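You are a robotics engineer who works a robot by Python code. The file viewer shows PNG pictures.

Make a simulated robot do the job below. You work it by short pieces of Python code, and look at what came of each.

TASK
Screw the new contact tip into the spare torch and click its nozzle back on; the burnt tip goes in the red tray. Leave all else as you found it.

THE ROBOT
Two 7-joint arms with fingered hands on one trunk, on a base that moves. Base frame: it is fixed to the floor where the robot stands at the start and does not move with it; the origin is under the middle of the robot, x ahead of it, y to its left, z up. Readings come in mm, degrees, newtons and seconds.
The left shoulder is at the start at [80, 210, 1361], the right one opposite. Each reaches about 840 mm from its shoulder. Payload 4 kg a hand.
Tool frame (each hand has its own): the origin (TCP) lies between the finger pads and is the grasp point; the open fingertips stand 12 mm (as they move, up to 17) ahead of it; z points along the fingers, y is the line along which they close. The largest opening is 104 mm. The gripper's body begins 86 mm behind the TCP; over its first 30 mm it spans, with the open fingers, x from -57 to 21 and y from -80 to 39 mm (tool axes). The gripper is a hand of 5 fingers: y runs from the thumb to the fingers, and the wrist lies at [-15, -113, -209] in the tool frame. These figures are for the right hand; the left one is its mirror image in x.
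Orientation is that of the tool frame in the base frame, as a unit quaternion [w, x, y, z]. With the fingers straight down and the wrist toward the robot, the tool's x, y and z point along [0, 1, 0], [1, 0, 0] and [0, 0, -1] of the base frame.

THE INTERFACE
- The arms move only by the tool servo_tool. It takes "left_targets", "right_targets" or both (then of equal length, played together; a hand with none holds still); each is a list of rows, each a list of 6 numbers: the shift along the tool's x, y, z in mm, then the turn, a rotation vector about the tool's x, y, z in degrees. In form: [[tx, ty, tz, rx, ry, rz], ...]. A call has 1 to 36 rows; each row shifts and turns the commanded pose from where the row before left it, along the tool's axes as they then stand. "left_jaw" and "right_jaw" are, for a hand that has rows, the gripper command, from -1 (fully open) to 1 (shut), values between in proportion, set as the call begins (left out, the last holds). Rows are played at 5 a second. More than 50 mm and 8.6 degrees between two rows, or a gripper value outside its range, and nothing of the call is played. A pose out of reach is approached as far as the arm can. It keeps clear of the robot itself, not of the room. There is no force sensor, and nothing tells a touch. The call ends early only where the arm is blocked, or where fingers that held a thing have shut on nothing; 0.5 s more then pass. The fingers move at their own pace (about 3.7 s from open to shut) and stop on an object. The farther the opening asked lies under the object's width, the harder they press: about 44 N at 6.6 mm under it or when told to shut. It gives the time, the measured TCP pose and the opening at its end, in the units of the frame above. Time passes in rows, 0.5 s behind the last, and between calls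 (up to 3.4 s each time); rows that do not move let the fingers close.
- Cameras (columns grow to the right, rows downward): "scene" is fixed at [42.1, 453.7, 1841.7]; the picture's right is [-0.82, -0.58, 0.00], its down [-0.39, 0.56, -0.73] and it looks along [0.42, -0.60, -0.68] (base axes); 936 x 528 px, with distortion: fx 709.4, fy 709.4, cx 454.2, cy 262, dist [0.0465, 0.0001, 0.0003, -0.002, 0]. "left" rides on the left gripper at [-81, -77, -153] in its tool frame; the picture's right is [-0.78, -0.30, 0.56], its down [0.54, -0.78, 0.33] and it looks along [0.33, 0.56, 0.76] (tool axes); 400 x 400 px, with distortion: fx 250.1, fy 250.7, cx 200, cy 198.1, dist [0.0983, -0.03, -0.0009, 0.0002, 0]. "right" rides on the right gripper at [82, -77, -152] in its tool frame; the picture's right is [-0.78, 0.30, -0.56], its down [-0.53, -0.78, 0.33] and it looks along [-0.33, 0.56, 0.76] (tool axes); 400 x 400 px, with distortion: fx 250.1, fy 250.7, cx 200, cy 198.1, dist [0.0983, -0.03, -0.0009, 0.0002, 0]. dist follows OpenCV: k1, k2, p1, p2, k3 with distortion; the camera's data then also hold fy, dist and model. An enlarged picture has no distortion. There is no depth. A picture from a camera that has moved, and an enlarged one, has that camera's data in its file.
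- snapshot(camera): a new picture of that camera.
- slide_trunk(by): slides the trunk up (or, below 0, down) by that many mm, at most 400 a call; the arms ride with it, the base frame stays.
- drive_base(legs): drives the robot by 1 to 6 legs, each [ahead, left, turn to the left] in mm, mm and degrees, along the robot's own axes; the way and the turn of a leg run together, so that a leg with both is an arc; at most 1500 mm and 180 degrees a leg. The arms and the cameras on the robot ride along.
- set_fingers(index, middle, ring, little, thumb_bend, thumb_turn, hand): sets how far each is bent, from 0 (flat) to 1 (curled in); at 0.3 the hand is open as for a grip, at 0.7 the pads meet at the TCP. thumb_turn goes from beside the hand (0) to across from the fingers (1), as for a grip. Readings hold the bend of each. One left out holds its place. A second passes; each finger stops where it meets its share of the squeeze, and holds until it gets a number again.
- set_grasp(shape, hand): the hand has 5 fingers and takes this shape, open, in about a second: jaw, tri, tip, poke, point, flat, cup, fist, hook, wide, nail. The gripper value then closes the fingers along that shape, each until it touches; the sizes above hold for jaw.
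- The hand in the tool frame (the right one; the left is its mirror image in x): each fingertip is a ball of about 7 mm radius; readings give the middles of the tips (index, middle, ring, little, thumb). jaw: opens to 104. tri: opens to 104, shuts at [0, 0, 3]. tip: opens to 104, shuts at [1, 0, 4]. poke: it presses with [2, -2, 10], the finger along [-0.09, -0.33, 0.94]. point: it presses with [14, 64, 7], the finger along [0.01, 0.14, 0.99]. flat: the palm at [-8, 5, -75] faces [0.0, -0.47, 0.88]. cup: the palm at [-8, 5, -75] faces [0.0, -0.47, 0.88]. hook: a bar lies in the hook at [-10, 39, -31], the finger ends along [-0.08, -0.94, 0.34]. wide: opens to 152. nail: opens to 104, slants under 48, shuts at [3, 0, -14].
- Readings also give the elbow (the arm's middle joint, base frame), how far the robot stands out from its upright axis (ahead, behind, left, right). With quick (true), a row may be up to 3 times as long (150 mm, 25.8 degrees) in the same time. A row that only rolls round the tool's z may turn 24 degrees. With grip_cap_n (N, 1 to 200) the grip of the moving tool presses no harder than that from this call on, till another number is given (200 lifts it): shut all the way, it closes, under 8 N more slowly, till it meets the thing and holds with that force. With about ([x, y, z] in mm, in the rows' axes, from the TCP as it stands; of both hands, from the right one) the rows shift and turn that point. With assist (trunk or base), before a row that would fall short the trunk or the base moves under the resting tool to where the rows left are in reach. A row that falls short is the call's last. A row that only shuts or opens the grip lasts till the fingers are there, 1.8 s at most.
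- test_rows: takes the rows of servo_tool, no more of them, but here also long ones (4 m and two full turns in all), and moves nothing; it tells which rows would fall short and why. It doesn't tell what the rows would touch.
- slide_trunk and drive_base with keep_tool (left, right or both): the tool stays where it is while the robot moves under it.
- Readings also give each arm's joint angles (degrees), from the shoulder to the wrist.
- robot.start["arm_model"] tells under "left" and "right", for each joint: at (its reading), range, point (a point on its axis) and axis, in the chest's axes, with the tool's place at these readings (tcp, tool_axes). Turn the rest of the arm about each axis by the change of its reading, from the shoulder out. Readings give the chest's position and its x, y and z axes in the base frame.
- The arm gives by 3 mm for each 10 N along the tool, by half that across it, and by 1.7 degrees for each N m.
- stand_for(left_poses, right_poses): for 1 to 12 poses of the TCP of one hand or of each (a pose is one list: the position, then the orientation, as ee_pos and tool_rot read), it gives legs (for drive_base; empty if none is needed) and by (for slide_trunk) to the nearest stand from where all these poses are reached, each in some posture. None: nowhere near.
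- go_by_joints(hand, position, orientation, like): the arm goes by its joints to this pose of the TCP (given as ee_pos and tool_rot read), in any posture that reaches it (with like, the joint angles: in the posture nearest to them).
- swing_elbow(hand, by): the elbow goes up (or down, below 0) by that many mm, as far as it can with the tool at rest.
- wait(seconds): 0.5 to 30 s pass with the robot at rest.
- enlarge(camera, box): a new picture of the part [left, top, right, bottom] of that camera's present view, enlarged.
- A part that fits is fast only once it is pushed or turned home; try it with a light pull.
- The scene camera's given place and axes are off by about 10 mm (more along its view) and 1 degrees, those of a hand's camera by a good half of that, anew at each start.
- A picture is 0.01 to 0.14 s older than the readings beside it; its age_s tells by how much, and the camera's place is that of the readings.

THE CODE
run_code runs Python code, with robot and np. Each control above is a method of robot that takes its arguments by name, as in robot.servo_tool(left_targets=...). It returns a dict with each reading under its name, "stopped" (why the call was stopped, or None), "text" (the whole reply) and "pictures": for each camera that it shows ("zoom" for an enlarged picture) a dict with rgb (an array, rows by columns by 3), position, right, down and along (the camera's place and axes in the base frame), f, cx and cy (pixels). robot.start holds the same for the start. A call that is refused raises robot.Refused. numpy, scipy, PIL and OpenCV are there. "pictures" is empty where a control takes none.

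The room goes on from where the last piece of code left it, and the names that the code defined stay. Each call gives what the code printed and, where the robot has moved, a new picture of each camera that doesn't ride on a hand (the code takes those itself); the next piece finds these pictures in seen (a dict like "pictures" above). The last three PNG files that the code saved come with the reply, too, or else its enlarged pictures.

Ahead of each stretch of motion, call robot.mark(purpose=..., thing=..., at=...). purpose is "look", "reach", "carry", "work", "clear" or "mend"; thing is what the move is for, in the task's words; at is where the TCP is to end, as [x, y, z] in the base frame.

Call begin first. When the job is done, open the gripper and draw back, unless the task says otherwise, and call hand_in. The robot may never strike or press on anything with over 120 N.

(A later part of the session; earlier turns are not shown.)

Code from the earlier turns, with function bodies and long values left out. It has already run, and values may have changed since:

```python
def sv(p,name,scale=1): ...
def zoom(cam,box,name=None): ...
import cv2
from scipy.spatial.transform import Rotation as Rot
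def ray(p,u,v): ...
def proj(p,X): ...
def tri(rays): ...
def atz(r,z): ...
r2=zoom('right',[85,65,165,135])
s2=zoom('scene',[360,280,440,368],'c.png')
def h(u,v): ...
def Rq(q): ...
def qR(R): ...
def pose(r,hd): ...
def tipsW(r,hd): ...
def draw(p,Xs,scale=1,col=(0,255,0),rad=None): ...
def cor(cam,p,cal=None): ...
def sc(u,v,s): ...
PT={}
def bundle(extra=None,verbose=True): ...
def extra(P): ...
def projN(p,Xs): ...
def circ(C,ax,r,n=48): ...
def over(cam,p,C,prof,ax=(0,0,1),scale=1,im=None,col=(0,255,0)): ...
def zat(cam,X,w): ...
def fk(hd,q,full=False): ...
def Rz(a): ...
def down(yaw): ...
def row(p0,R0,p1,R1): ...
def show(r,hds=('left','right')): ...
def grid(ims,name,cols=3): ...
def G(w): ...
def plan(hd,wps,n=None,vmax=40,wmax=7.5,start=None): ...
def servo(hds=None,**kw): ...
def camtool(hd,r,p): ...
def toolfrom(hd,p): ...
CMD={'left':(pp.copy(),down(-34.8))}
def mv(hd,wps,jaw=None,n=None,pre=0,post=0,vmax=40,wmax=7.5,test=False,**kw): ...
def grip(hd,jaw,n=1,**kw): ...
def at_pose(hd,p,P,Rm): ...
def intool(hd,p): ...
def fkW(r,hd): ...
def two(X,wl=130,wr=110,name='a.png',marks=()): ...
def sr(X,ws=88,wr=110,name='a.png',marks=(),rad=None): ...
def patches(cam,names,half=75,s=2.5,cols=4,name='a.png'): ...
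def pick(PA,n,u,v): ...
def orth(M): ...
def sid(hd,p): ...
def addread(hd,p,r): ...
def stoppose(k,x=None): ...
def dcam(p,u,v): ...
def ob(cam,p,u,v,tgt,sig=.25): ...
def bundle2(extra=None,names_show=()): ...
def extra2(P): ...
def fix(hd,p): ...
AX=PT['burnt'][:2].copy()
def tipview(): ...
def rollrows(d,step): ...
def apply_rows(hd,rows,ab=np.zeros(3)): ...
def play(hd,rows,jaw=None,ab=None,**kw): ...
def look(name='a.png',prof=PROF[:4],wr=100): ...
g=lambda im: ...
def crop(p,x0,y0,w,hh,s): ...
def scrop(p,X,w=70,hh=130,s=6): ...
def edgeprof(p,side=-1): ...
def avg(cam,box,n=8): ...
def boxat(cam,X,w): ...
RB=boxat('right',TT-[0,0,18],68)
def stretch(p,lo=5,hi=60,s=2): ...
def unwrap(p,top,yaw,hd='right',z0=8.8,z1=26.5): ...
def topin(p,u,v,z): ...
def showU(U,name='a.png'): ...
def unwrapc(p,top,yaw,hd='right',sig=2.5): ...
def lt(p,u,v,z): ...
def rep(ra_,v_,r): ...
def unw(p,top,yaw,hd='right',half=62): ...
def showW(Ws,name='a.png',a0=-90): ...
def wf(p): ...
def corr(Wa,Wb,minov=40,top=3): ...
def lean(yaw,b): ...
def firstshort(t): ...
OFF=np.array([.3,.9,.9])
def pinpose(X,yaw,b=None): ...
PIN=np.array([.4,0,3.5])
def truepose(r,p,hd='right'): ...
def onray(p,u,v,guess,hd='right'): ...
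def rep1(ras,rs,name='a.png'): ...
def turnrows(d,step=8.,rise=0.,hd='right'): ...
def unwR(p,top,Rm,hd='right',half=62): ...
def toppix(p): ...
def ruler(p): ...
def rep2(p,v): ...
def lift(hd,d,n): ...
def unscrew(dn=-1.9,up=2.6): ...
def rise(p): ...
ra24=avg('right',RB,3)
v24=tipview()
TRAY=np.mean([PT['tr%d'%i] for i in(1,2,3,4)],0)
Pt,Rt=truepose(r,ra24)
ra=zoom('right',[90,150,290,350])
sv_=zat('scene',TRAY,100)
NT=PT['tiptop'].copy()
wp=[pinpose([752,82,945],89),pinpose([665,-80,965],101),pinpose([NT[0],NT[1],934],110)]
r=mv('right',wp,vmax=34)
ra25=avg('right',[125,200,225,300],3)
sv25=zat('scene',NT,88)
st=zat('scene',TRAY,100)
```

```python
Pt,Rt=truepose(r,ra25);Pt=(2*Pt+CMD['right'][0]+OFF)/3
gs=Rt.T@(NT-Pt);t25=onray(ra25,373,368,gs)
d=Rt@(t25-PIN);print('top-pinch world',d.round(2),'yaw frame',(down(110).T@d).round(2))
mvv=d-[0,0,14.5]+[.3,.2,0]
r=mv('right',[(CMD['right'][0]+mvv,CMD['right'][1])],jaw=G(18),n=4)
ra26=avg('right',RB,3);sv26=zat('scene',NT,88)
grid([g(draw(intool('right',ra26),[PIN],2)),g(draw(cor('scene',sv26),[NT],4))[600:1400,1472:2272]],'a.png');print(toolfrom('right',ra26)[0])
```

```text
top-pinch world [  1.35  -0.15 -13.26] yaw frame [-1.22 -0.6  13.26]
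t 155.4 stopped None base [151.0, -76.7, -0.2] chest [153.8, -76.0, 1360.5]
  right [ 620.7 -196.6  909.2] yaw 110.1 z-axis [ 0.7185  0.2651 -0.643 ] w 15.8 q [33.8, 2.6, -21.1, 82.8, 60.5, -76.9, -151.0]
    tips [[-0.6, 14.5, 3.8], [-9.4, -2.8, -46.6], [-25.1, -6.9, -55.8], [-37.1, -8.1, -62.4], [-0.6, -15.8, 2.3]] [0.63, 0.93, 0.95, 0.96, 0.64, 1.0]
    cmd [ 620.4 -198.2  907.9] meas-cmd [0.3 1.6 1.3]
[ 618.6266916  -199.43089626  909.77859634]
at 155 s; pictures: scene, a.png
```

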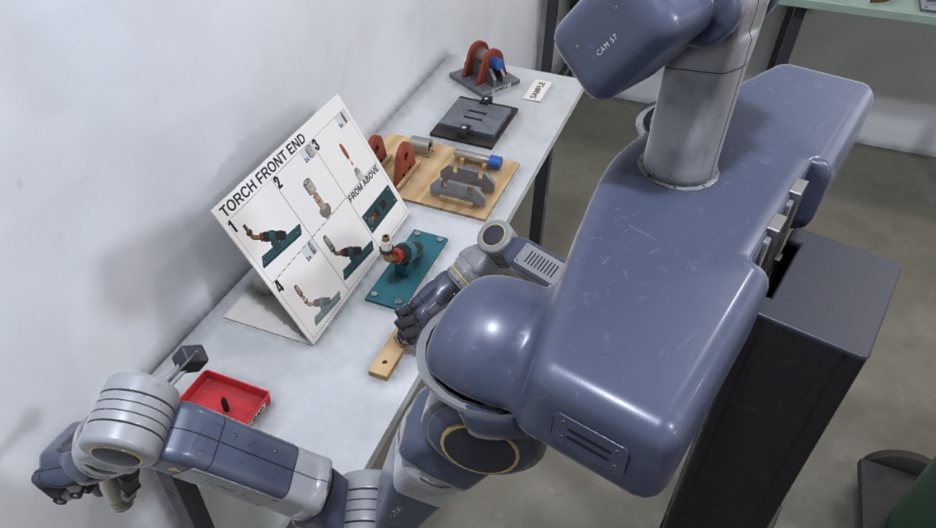

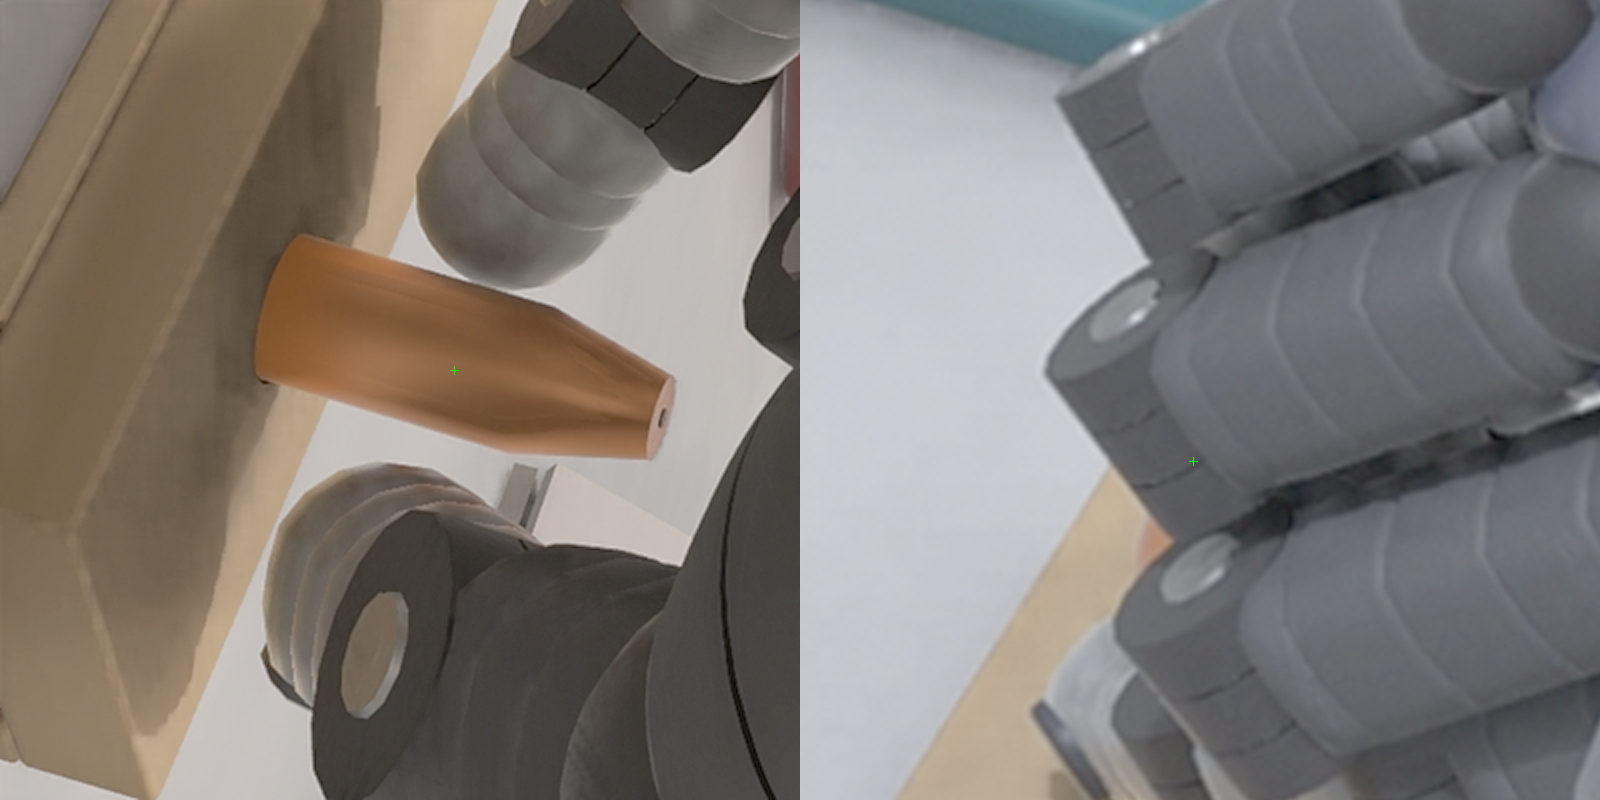

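```python
r=grip('right',1,1,grip_cap_n=14)
ra27=avg('right',RB,1)
robot.mark(purpose='carry',thing='new contact tip',at=[710,-278,1056])
up=CMD['right'][1].T@[0,0,1.]
if r['right_width']>2: r=play('right',[list(up*k)+[0,0,0] for k in(2,4,6,8)])
ra28=avg('right',RB,3)
grid([g(draw(intool('right',p),[PIN],2)) for p in(ra27,ra28)],'a.png')
```

```text
t 156.7 stopped None base [151.0, -76.7, -0.2] chest [154.2, -75.1, 1361.3]
  right [ 621.4 -194.9  908.7] yaw 110.3 z-axis [ 0.7141  0.2673 -0.647 ] w 4.3 q [33.7, 2.9, -21.2, 82.6, 60.6, -77.0, -150.7]
    tips [[3.8, 8.8, 4.7], [-9.6, -2.5, -51.3], [-24.9, -7.2, -59.9], [-35.9, -8.0, -66.1], [-1.1, -9.6, 2.7]] [0.68, 0.96, 0.98, 0.99, 0.68, 1.0]
    meas-cmd [1.  3.3 0.8]
t 158.7 stopped None base [151.0, -76.8, -0.2] chest [153.9, -75.7, 1360.6]
  right [ 621.5 -196.5  928.8] yaw 110.2 z-axis [ 0.7145  0.2635 -0.6481] w 4.3 q [33.5, 3.0, -21.1, 86.6, 59.6, -78.9, -147.0]
    tips [[5.8, 7.6, 4.8], [-8.3, -1.6, -58.9], [-24.7, -3.6, -66.5], [-37.0, -4.3, -70.0], [2.2, -9.4, 3.5]] [0.68, 1.0, 1.0, 1.0, 0.68, 1.0]
    cmd [ 620.4 -198.2  927.9] meas-cmd [1.1 1.7 0.9]
at 159 s; pictures: scene, a.png
```

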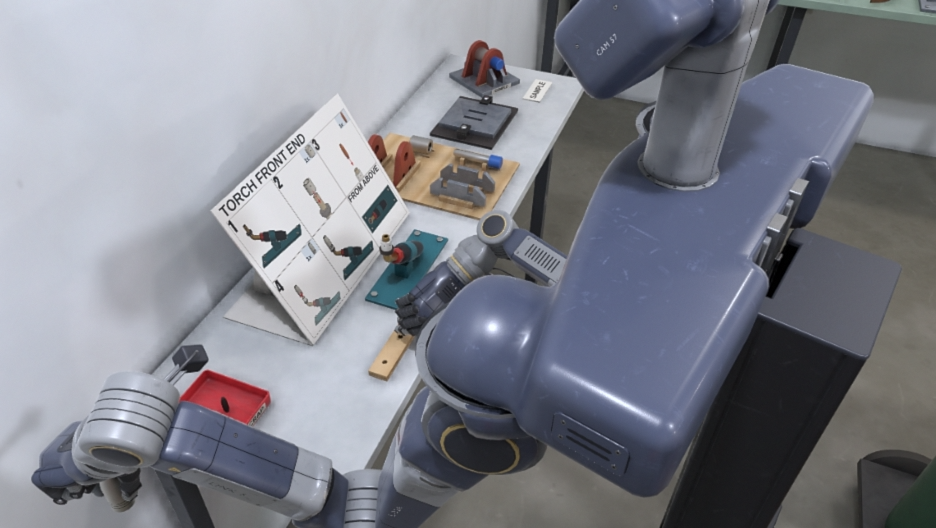

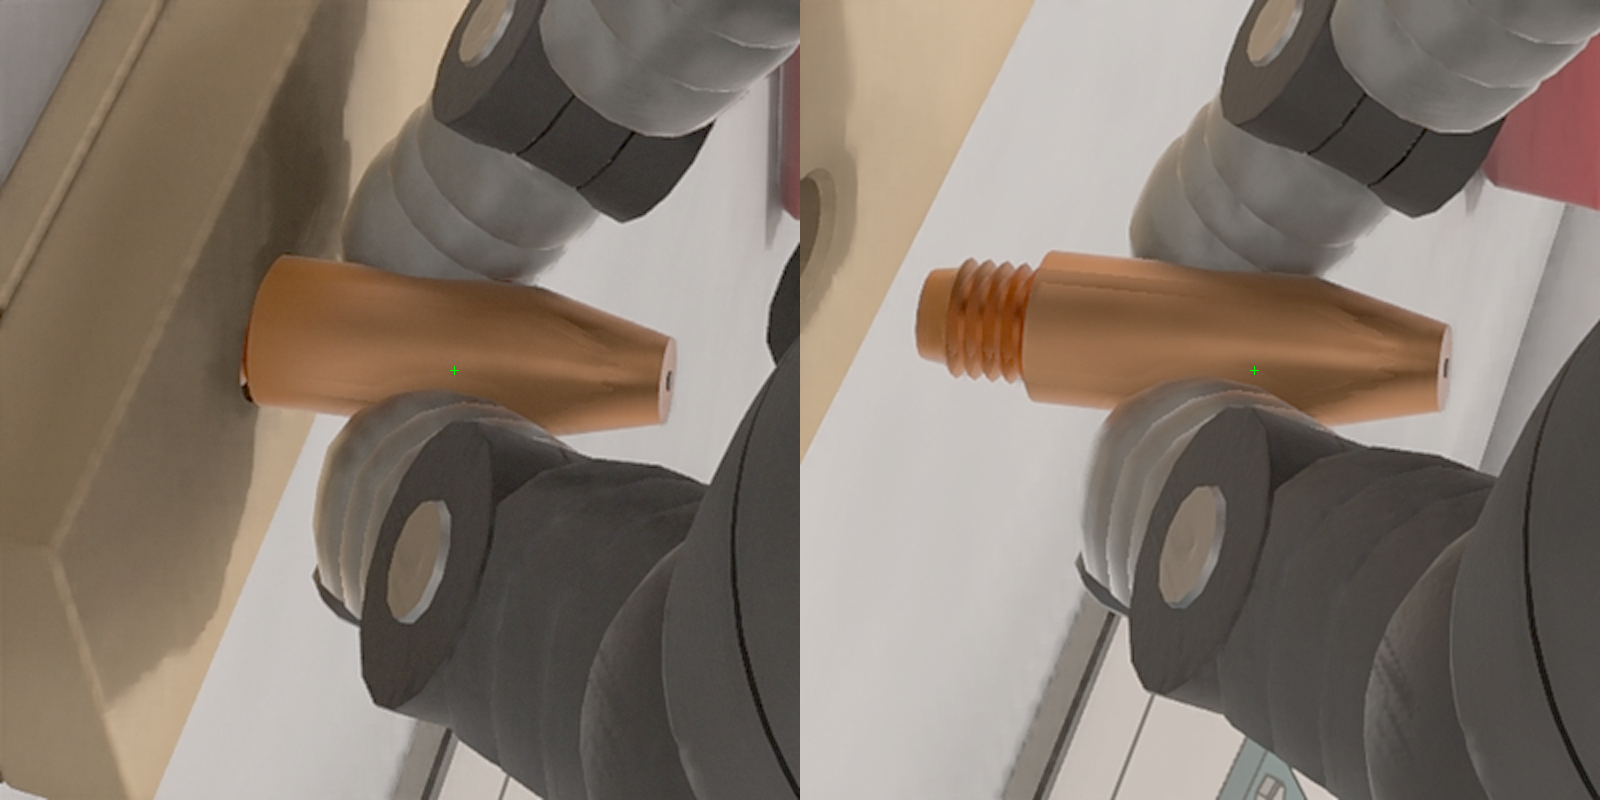

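```python
r=play('right',[list(up*k)+[0,0,0] for k in(4,6,5)],grip_cap_n=7)
ra29=avg('right',RB,3)
grid([g(draw(intool('right',p),[PIN],2)) for p in(ra28,ra29)],'a.png')
```

```text
t 159.8 stopped stopped in row 3 (right hand): the held thing left the tool; the commanded pose is now the measured one base [151.0, -76.7, -0.2] chest [153.9, -75.7, 1360.6]
  right [ 620.8 -195.9  945. ] yaw 110.2 z-axis [ 0.7166  0.2622 -0.6464] w 0.1 q [33.3, 3.2, -21.0, 89.1, 59.2, -80.2, -144.5]
    tips [[1.6, 5.3, 3.7], [-9.4, -2.8, -47.0], [-25.3, -6.4, -56.1], [-35.6, -7.5, -61.8], [1.2, -6.5, 3.4]] [0.68, 0.93, 0.95, 0.96, 0.7, 1.0]
    cmd [ 620.4 -198.2  942.9] meas-cmd [0.4 2.3 2.1]
at 160 s; pictures: scene, a.png
```

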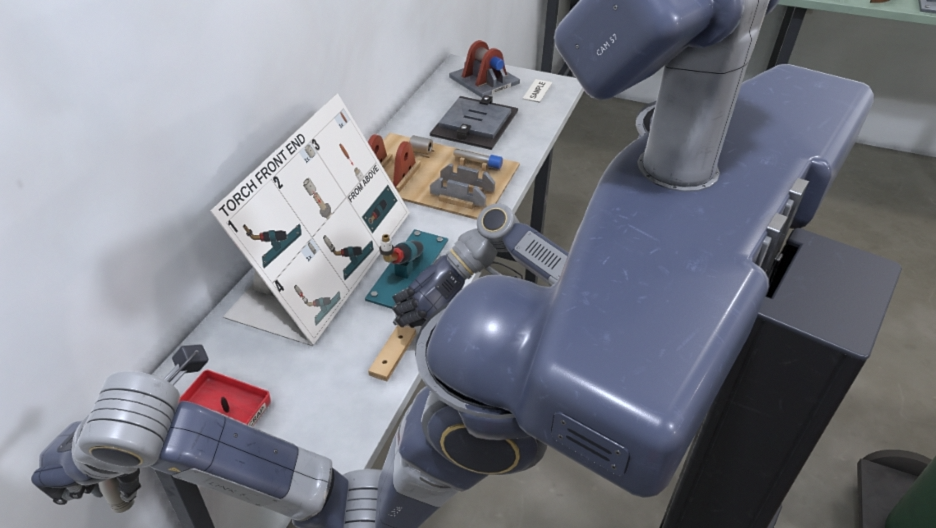

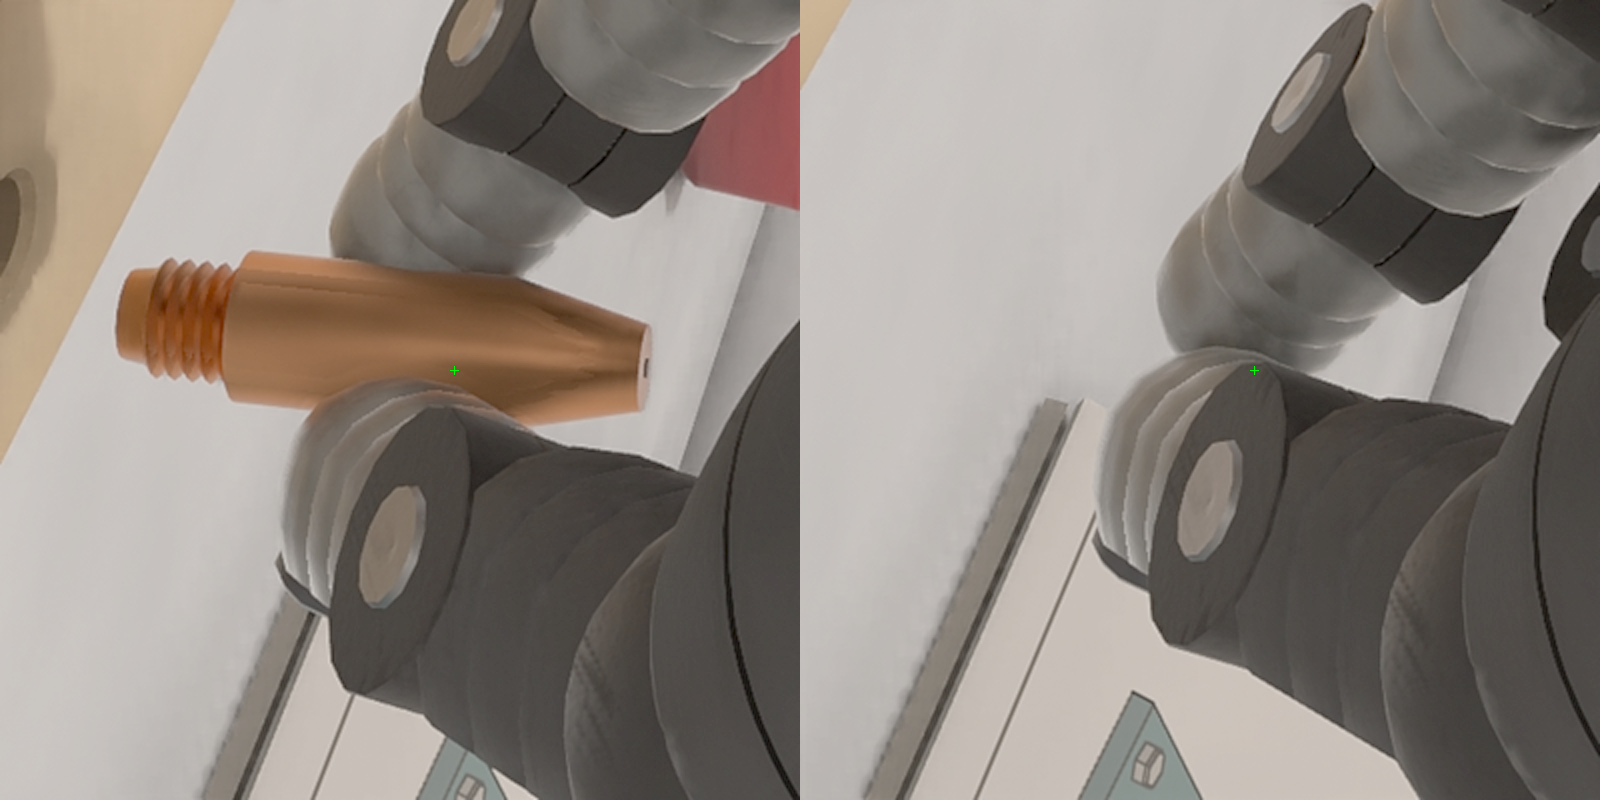

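```python
print(r['text'])
Rr=robot.snapshot(camera='right')['pictures']['right'];Ll=robot.snapshot(camera='left')['pictures']['left']
grid([g(draw(Rr,[],2)),g(draw(Ll,[],2))],'a.png')
zoom('scene',[300,230,540,420],'b.png');zoom('scene',[400,180,640,330],'c.png')
```

```text
time: 159.8
left_ee_pos: [613.4, 320.5, 1109.8]
left_tool_rot: [0.0, 0.632, 0.775, 0.0]
left_width: 15.9
left_shape: tri
left_bend: [0.64, 0.64, 1.0, 1.0, 0.61, 1.0]
left_fingertips: [[-9.4, 14.5, 4.6], [9.5, 14.9, 4.6], [24.9, -4.5, -66.1], [37.5, -6.4, -69.6], [0.9, -18.1, 3.2]]
left_joint angles: [22.1, 29.8, 14.8, 107.8, 7.9, -102.7, -21.3]
left_elbow: [358.0, 177.5, 1091.9]
right_ee_pos: [620.8, -195.9, 945.0]
right_tool_rot: [0.414, -0.159, 0.893, 0.073]
right_width: 0.1
right_shape: tip
right_bend: [0.68, 0.93, 0.95, 0.96, 0.7, 1.0]
right_fingertips: [[1.6, 5.3, 3.7], [-9.4, -2.8, -47.0], [-25.3, -6.4, -56.1], [-35.6, -7.5, -61.8], [1.2, -6.5, 3.4]]
right_joint angles: [33.3, 3.2, -21.0, 89.1, 59.2, -80.2, -144.5]
right_elbow: [226.4, -290.5, 1058.5]
right joints allow a turn about the tool's z of: [110.0, -200.0]
trunk travel left (down, up): [-736.0, 104.0]
robot x, y, heading: [151.0, -76.7, -0.2]
stands out: [513.0, 270.0, 463.0, 336.0]
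chest position: [153.9, -75.7, 1360.6]
chest axes: [[1.0, -0.0019, -0.0021], [0.0019, 1.0, -0.0005], [0.0021, 0.0005, 1.0]]
stopped in row 3 (right hand): the held thing left the tool; the commanded pose is now the measured one
at 160 s; pictures: a.png, b.png, c.png
```

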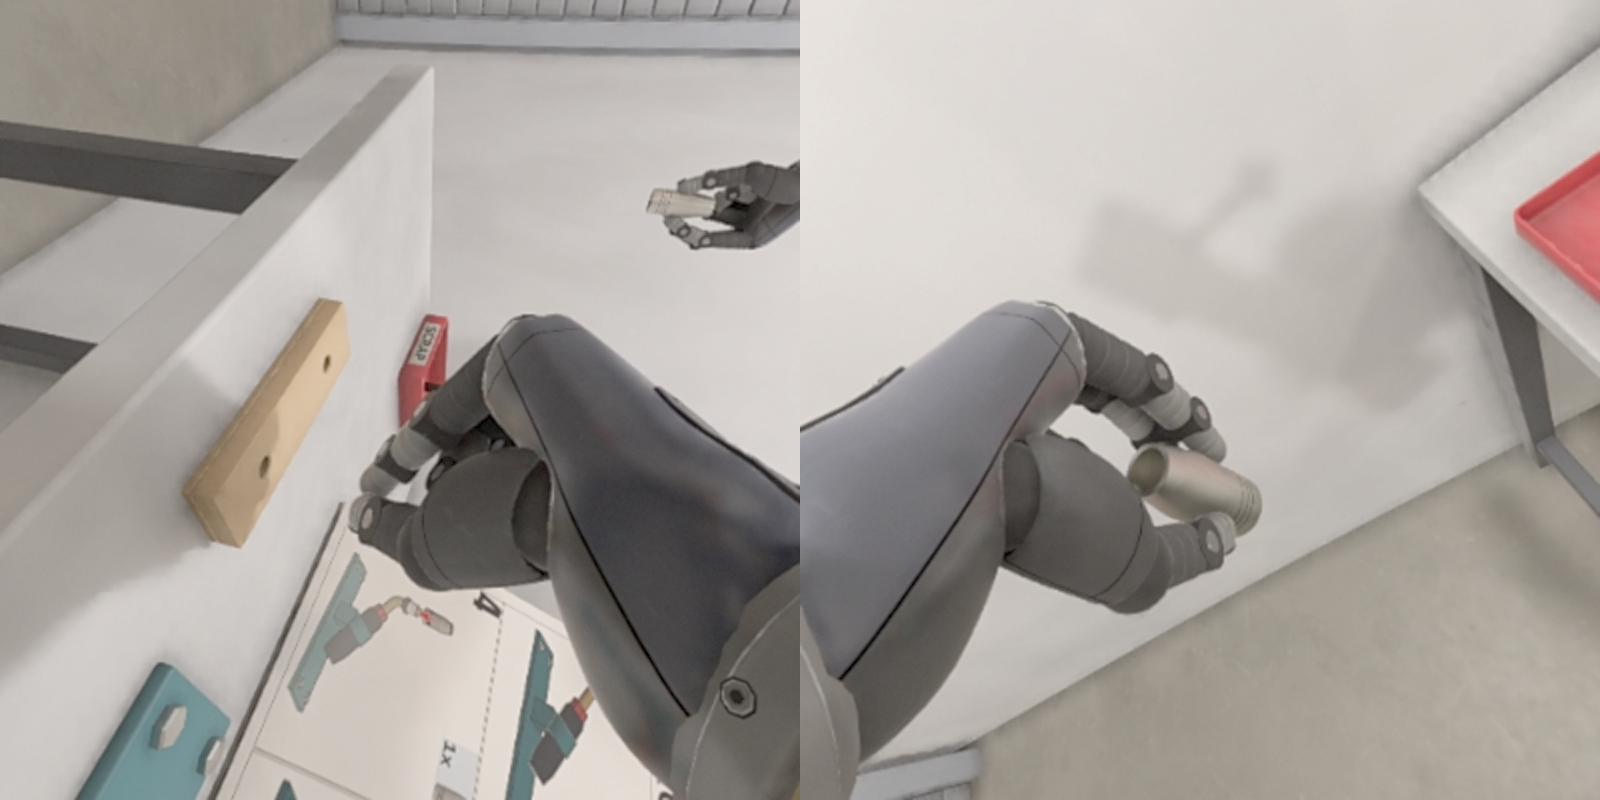

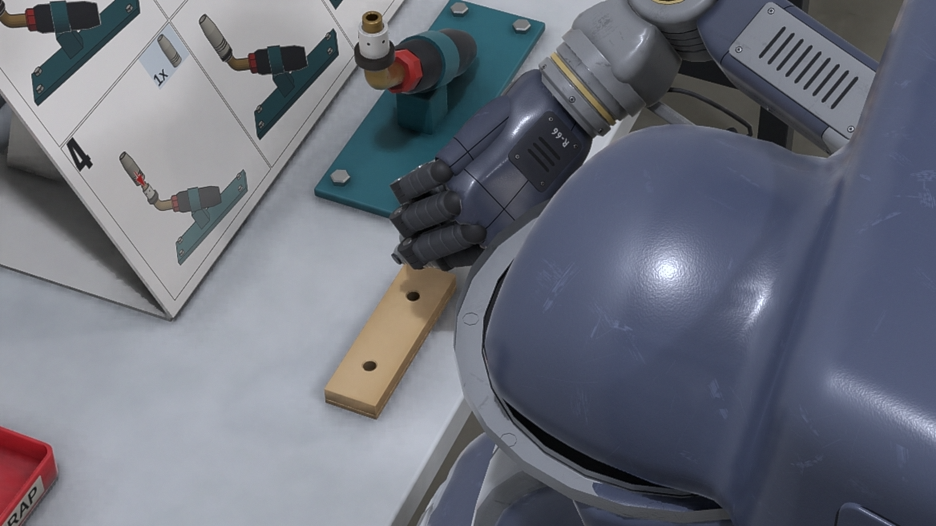

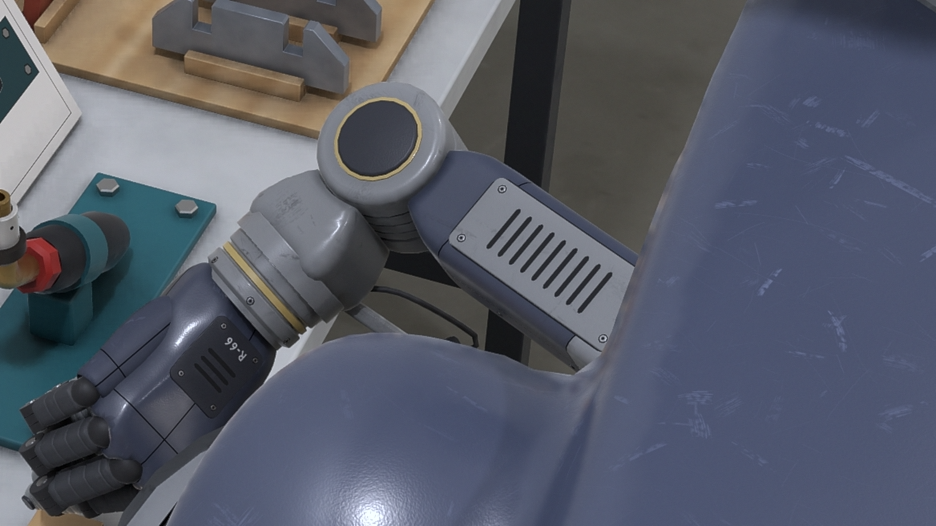

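```python
robot.mark(purpose='look',thing='new contact tip',at=[500,-280,1080])
Pt,Rt=truepose(r,ra29);CMD['right']=(Pt-OFF,Rt)
wp=[([590,-215,1000],lean(90,-38)),([500,-280,1080],down(20))]
mv('right',wp,test=True)
r=mv('right',wp,jaw=G(40))
Rr=robot.snapshot(camera='right')['pictures']['right']
grid([g(draw(Rr,[],3))],'a.png')
```

```text
17 every row is in reach
right fingertips at the last pose, as now bent (base frame): [[506.0, -275.0, 1076.0], [501.0, -288.0, 1127.0], [503.0, -305.0, 1136.0], [505.0, -315.0, 1142.0], [494.0, -280.0, 1077.0]]
t 163.5 stopped None base [151.0, -76.8, -0.2] chest [153.6, -75.8, 1360.6]
  right [ 500.7 -279.5 1079.3] yaw 20.1 z-axis [-0.0021  0.0039 -1.    ] w 38.1 q [35.0, -0.7, -19.2, 136.2, 21.2, -103.2, -25.0]
    tips [[-0.2, 28.2, 4.1], [-9.4, -2.8, -47.0], [-25.3, -6.4, -56.1], [-35.6, -7.5, -61.8], [0.3, -28.1, 2.5]] [0.53, 0.93, 0.95, 0.96, 0.55, 1.0]
    cmd [ 500. -280. 1080.] meas-cmd [ 0.7  0.5 -0.7]
at 164 s; pictures: scene, a.png
```

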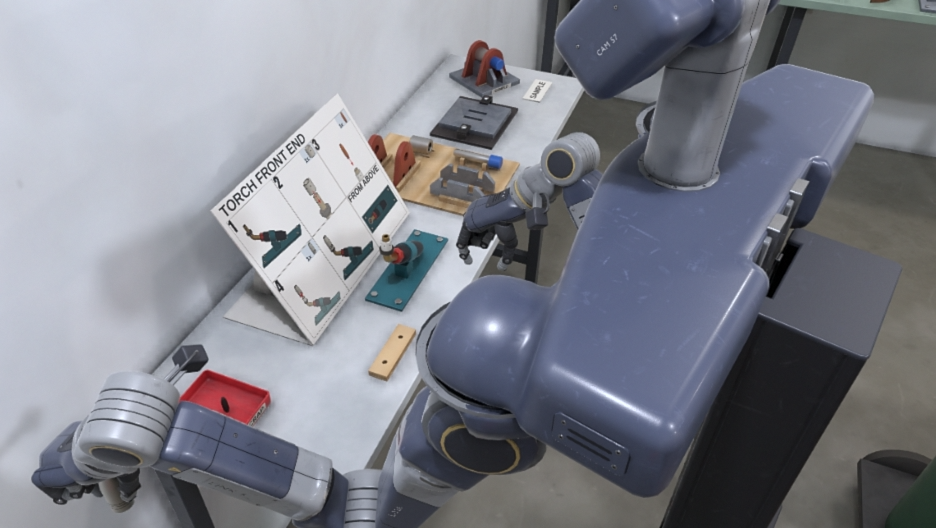

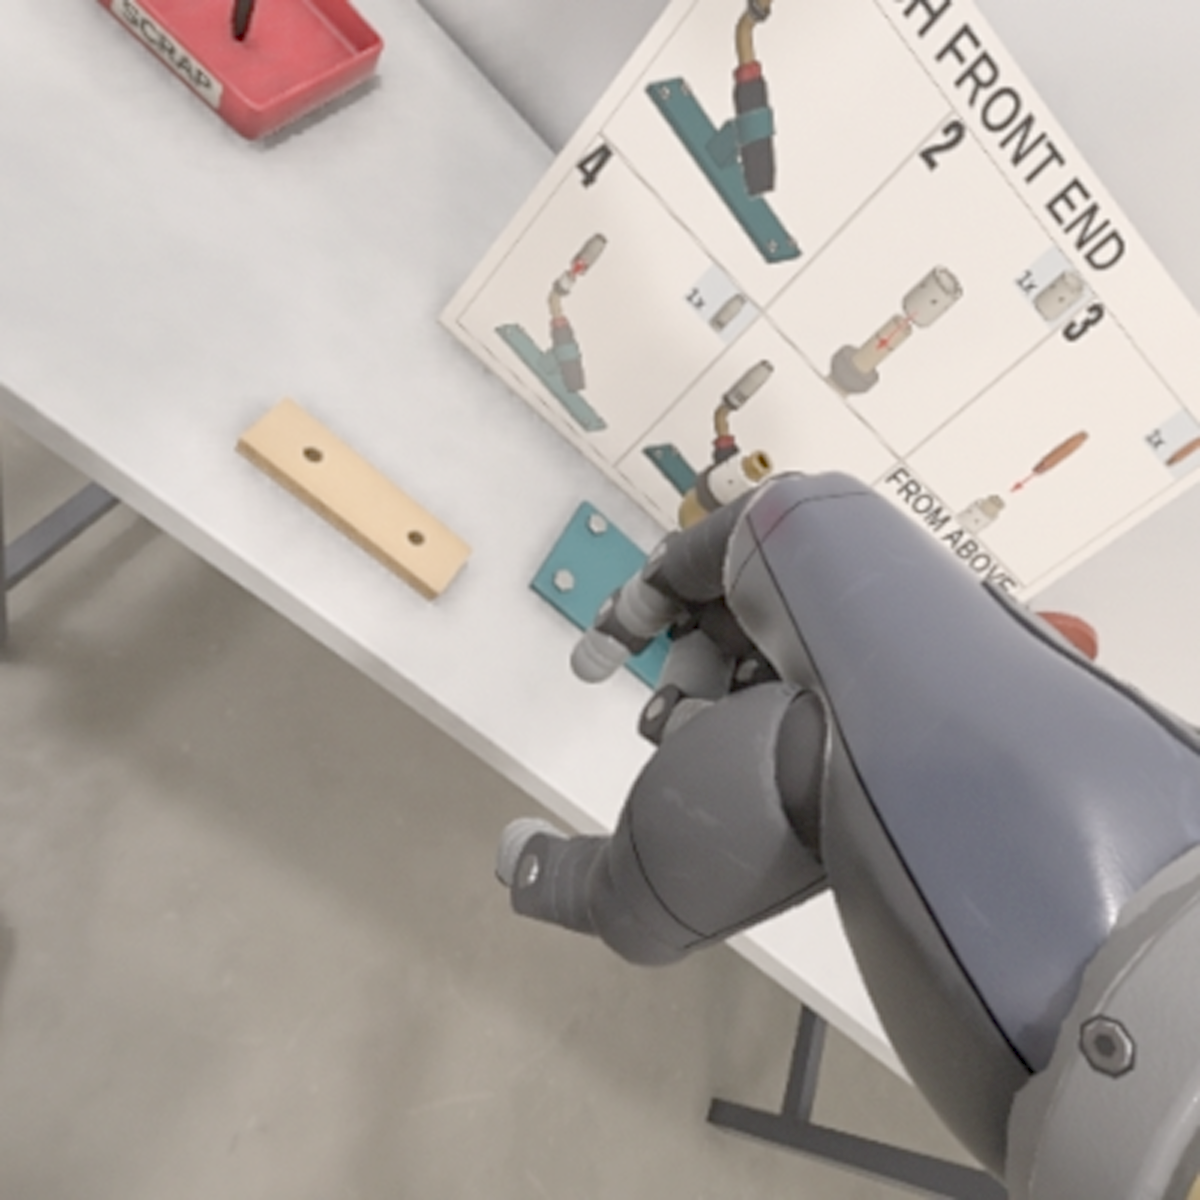

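```python
def copper(p,minpx=4):
    im=cv2.GaussianBlur(p['rgb'],(0,0),.7);hsv=cv2.cvtColor(im,cv2.COLOR_RGB2HSV)
    m=((hsv[...,0]>=6)&(hsv[...,0]<=14)&(hsv[...,1]>135)&(hsv[...,2]>35)).astype(np.uint8)
    n,lab,st,cen=cv2.connectedComponentsWithStats(m)
    return [(cen[i].round(0),int(st[i,4])) for i in range(1,n) if st[i,4]>=minpx]
def scan(cam,boxes,minpx=6):
    out=[]
    for b in boxes:
        p=zoom(cam,b)
        for c,a in copper(p,minpx):
            rr=ray(cor(cam,p),*c);out.append((p,c));print(b,c,a,'floor',atz(rr,5).round(0),'table',atz(rr,884).round(0))
    return out
print(copper(s2),copper(r2))
o=scan('right',[[x,y,x+134,y+134] for x in(0,133,266) for y in(0,133,266)])
o2=scan('scene',[[x,y,x+312,y+176] for x in(0,312,624) for y in(0,176,352)],12)
```

```text
[(array([469., 314.]), 2100)] [(array([125., 154.]), 125), (array([297., 224.]), 1542)]
[0, 133, 134, 267] [298.  55.] 36 floor [1121.  110.    5.] table [ 609. -131.  884.]
[133, 0, 267, 134] [342.  68.] 15 floor [3602.  562.    5.] table [1327.   -0.  884.]
[133, 133, 267, 267] [322.  37.] 15 floor [2142. -375.    5.] table [ 904. -272.  884.]
[133, 133, 267, 267] [303. 114.] 11 floor [1879. -485.    5.] table [ 828. -304.  884.]
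[133, 133, 267, 267] [ 11. 136.] 8 floor [1172. -106.    5.] table [ 623. -194.  884.]
[266, 133, 400, 267] [264.  54.] 476 floor [ 4039. -1462.     5.] table [1454. -587.  884.]
[266, 133, 400, 267] [377.  55.] 213 floor [ 5488. -2251.     5.] table [1873. -815.  884.]
[266, 133, 400, 267] [287. 241.] 14 floor [ 3146. -1884.     5.] table [1195. -709.  884.]
[312, 0, 624, 176] [ 93. 347.] 25 floor [ 2314. -1801.     5.] table [1236. -725.  884.]
[312, 0, 624, 176] [208. 456.] 986 floor [ 1947. -1659.     5.] table [1043. -651.  884.]
[312, 0, 624, 176] [284. 484.] 2223 floor [ 1803. -1668.     5.] table [ 968. -655.  884.]
[312, 0, 624, 176] [ 95. 447.] 137 floor [ 2107. -1574.     5.] table [1127. -606.  884.]
[312, 0, 624, 176] [278. 456.] 58 floor [ 1859. -1724.     5.] table [ 997. -685.  884.]
[312, 0, 624, 176] [249. 476.] 19 floor [ 1860. -1653.     5.] table [ 998. -648.  884.]
[312, 176, 624, 352] [263.  10.] 229 floor [ 1746. -1542.     5.] table [ 938. -589.  884.]
[312, 176, 624, 352] [249. 237.] 191 floor [ 1439. -1128.     5.] table [ 777. -372.  884.]
at 164 s; pictures: 543_zoom.png, 544_zoom.png, 545_zoom.png
```

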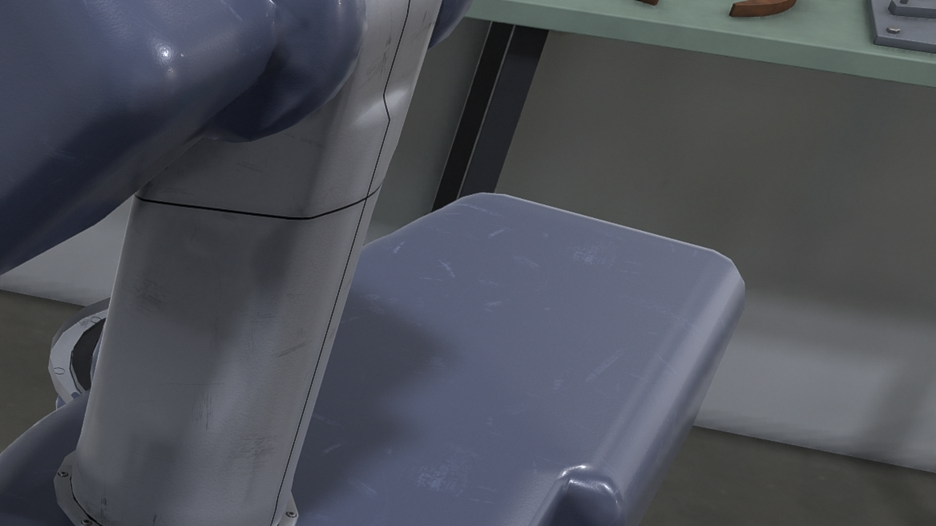

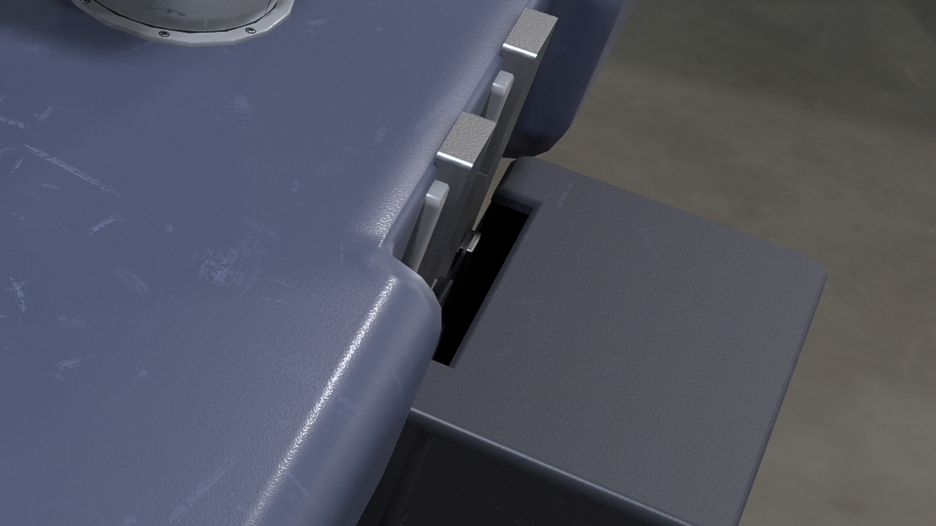

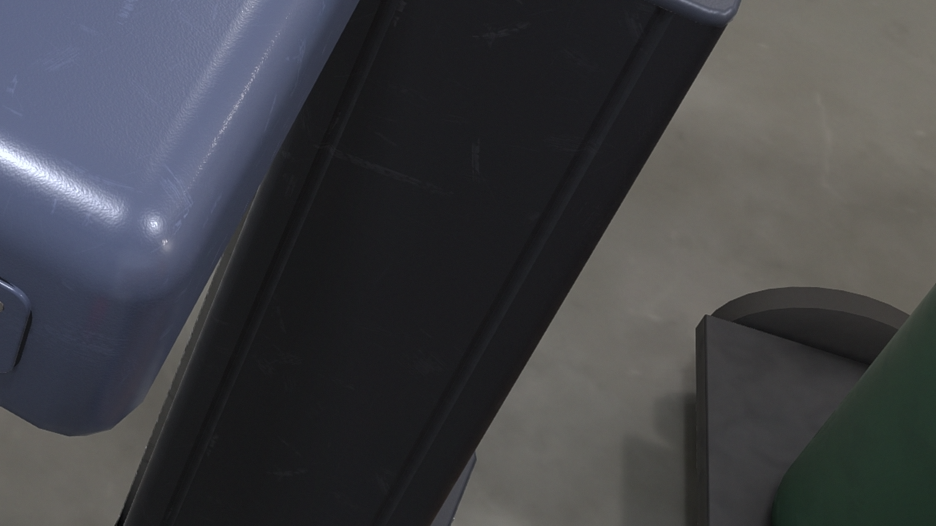

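```python
zoom('scene',[350,120,580,250],'a.png');zoom('scene',[500,80,740,215],'b.png');zoom('scene',[440,190,640,302],'c.png')
```

```text
at 164 s; pictures: a.png, b.png, c.png
```

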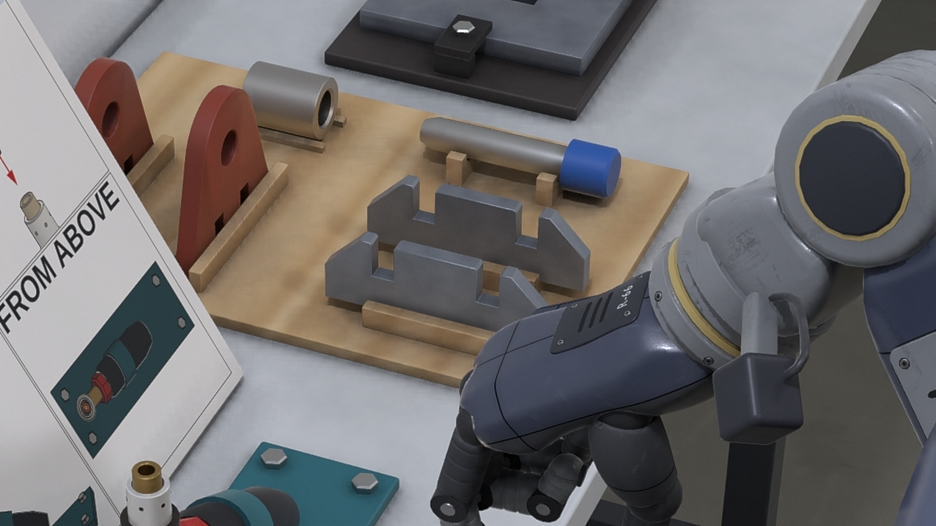

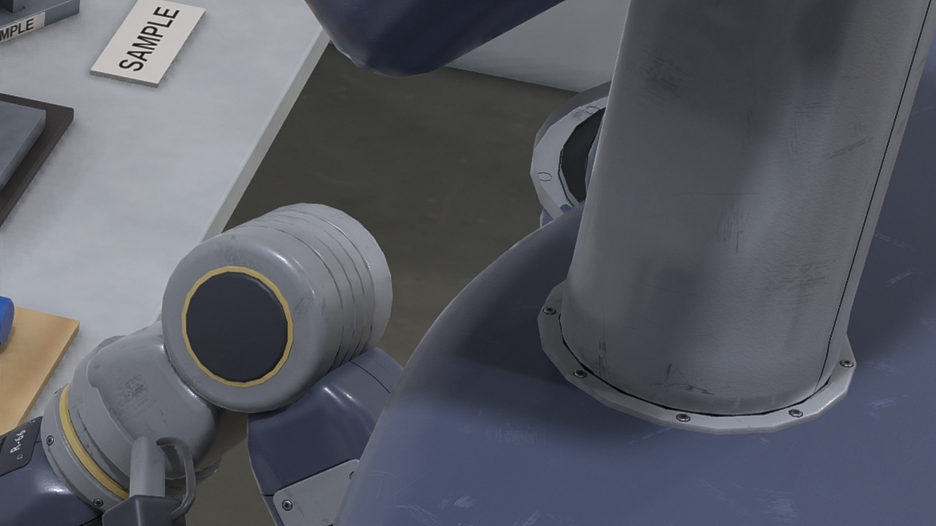

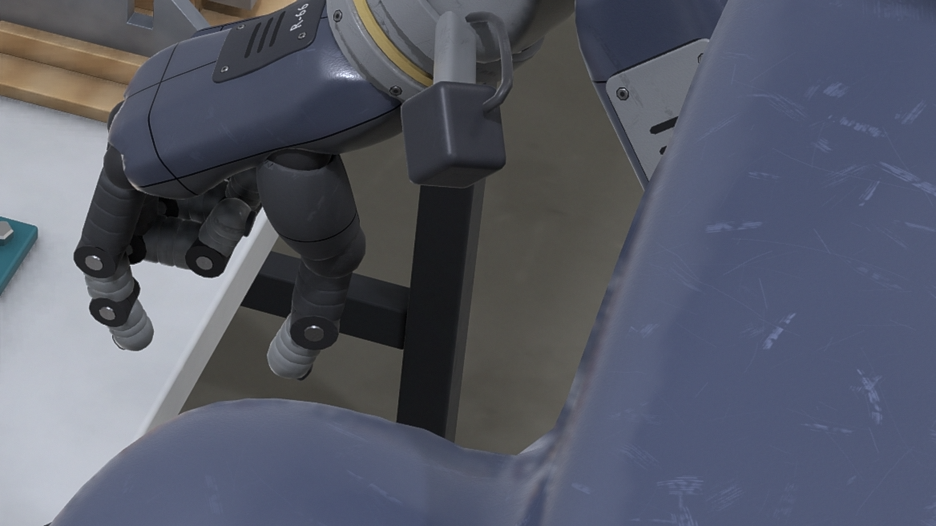

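```python
hm=np.zeros((400,400),np.uint8)
cv2.fillPoly(hm,[(np.array([[570,660],[660,540],[790,470],[850,480],[1050,620],[1200,730],[1200,1200],[990,1200],[820,890],[650,965],[495,890],[510,820],[610,830],[645,700]])/3).astype(np.int32)],1)
def visible(P,Rm,pts_):
    q=cor('right',at_pose('right',Rr,np.array(P,float),Rm));z=(pts_-q['position'])@q['along']
    c=pts_-q['position'];u=c@q['right']/z*250+200;v=c@q['down']/z*250+198
    ok=(z>0)&(u>8)&(u<392)&(v>8)&(v<392)
    ok[ok]=hm[v[ok].astype(int),u[ok].astype(int)]==0;return ok
gx,gy=np.meshgrid(np.arange(-300,601,50),np.arange(-900,101,50));FP=np.stack([gx.ravel(),gy.ravel(),0*gx.ravel()],1).astype(float)
wgt=np.exp(-(((FP[:,0]-250)/350)**2+((FP[:,1]+340)/300)**2)/2);wgt/=wgt.sum()
P0,R0=CMD['right'];cand=[]
for yaw in range(-120,61,20):
  for pit in(0,15,30,45,60):
    for rol in(-15,0,15,30):
        Rm=down(yaw)@Rot.from_euler('xy',[pit,rol],degrees=True).as_matrix()
        Wr=np.array([480,-400,1230]);P=Wr-Rm@[-15,-113,-209]
        cand.append((wgt[visible(P,Rm,FP)].sum()-.0012*np.degrees(Rot.from_matrix(R0.T@Rm).magnitude()),yaw,pit,rol,P,Rm))
cand.sort(key=lambda c:-c[0])
for c in cand[:14]: print(np.round(c[:4],2),c[4].round(0),robot.test_rows(right_targets=[row(P0,R0,c[4],c[5])])['text'].split('\n')[0][:150])
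```

```text
[ 0.89  0.   45.    0.  ] [ 412. -385. 1002.] every row is in reach
[ 0.89 60.   30.   15.  ] [ 411. -368. 1004.] every row is in reach
[  0.87 -20.    45.     0.  ] [ 421. -363. 1002.] every row is in reach
[ 0.87 40.   30.   15.  ] [ 426. -346. 1004.] every row is in reach
[ 0.86 20.   45.    0.  ] [ 411. -409. 1002.] every row is in reach
[ 0.85 60.   45.   15.  ] [ 382. -422. 1014.] every row is in reach
[ 0.84 20.   30.   15.  ] [ 448. -331. 1004.] every row is in reach
[ 0.84  0.   60.    0.  ] [ 356. -385. 1028.] every row is in reach
[  0.84 -60.    45.   -15.  ] [ 408. -363. 1006.] every row is in reach
[  0.83 -20.    60.     0.  ] [ 368. -343. 1028.] every row is in reach
[  0.83 -80.    45.   -15.  ] [ 424. -341. 1006.] every row is in reach
[  0.83 -20.    30.     0.  ] [ 479. -384.  993.] every row is in reach
[ 0.82 40.   45.   15.  ] [ 381. -387. 1014.] every row is in reach
[ 0.82 40.   45.    0.  ] [ 418. -432. 1002.] every row is in reach
at 164 s; pictures: scene
```

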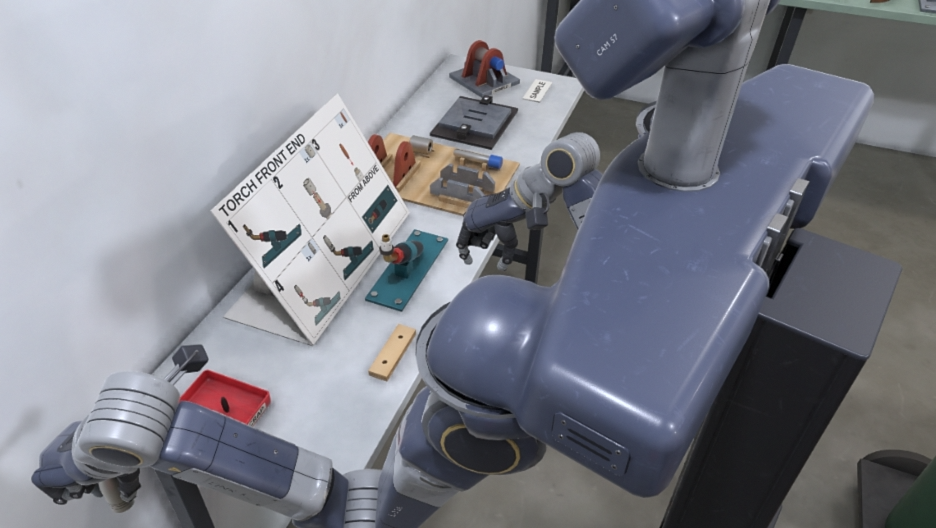

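```python
c=cand[0];r=mv('right',[(c[4],c[5])]);print(r['right_elbow'])
Rr=robot.snapshot(camera='right')['pictures']['right']
o=scan('right',[[x,y,x+134,y+134] for x in(0,133,266) for y in(0,133,266)])
grid([g(draw(Rr,[],3))],'a.png')
```

```text
t 166.3 stopped None base [151.0, -76.7, -0.2] chest [154.8, -76.4, 1360.5]
  right [ 412.9 -384.1 1003.5] yaw 0.1 z-axis [-0.7068 -0.0018 -0.7075] w 38.1 q [91.2, 40.7, -90.8, 112.5, 44.8, -114.0, 14.8]
    tips [[-0.2, 28.2, 4.1], [-9.4, -2.8, -47.0], [-25.3, -6.4, -56.1], [-35.6, -7.5, -61.8], [0.3, -28.1, 2.5]] [0.53, 0.93, 0.95, 0.96, 0.55, 1.0]
    cmd [ 412.1 -385.  1002.3] meas-cmd [0.8 0.9 1.2]
[204.7, -481.5, 1133.7]
[0, 133, 134, 267] [295. 123.] 163 floor [ 129. -302.    5.] table [ 388. -302.  884.]
at 166 s; pictures: scene, a.png
```

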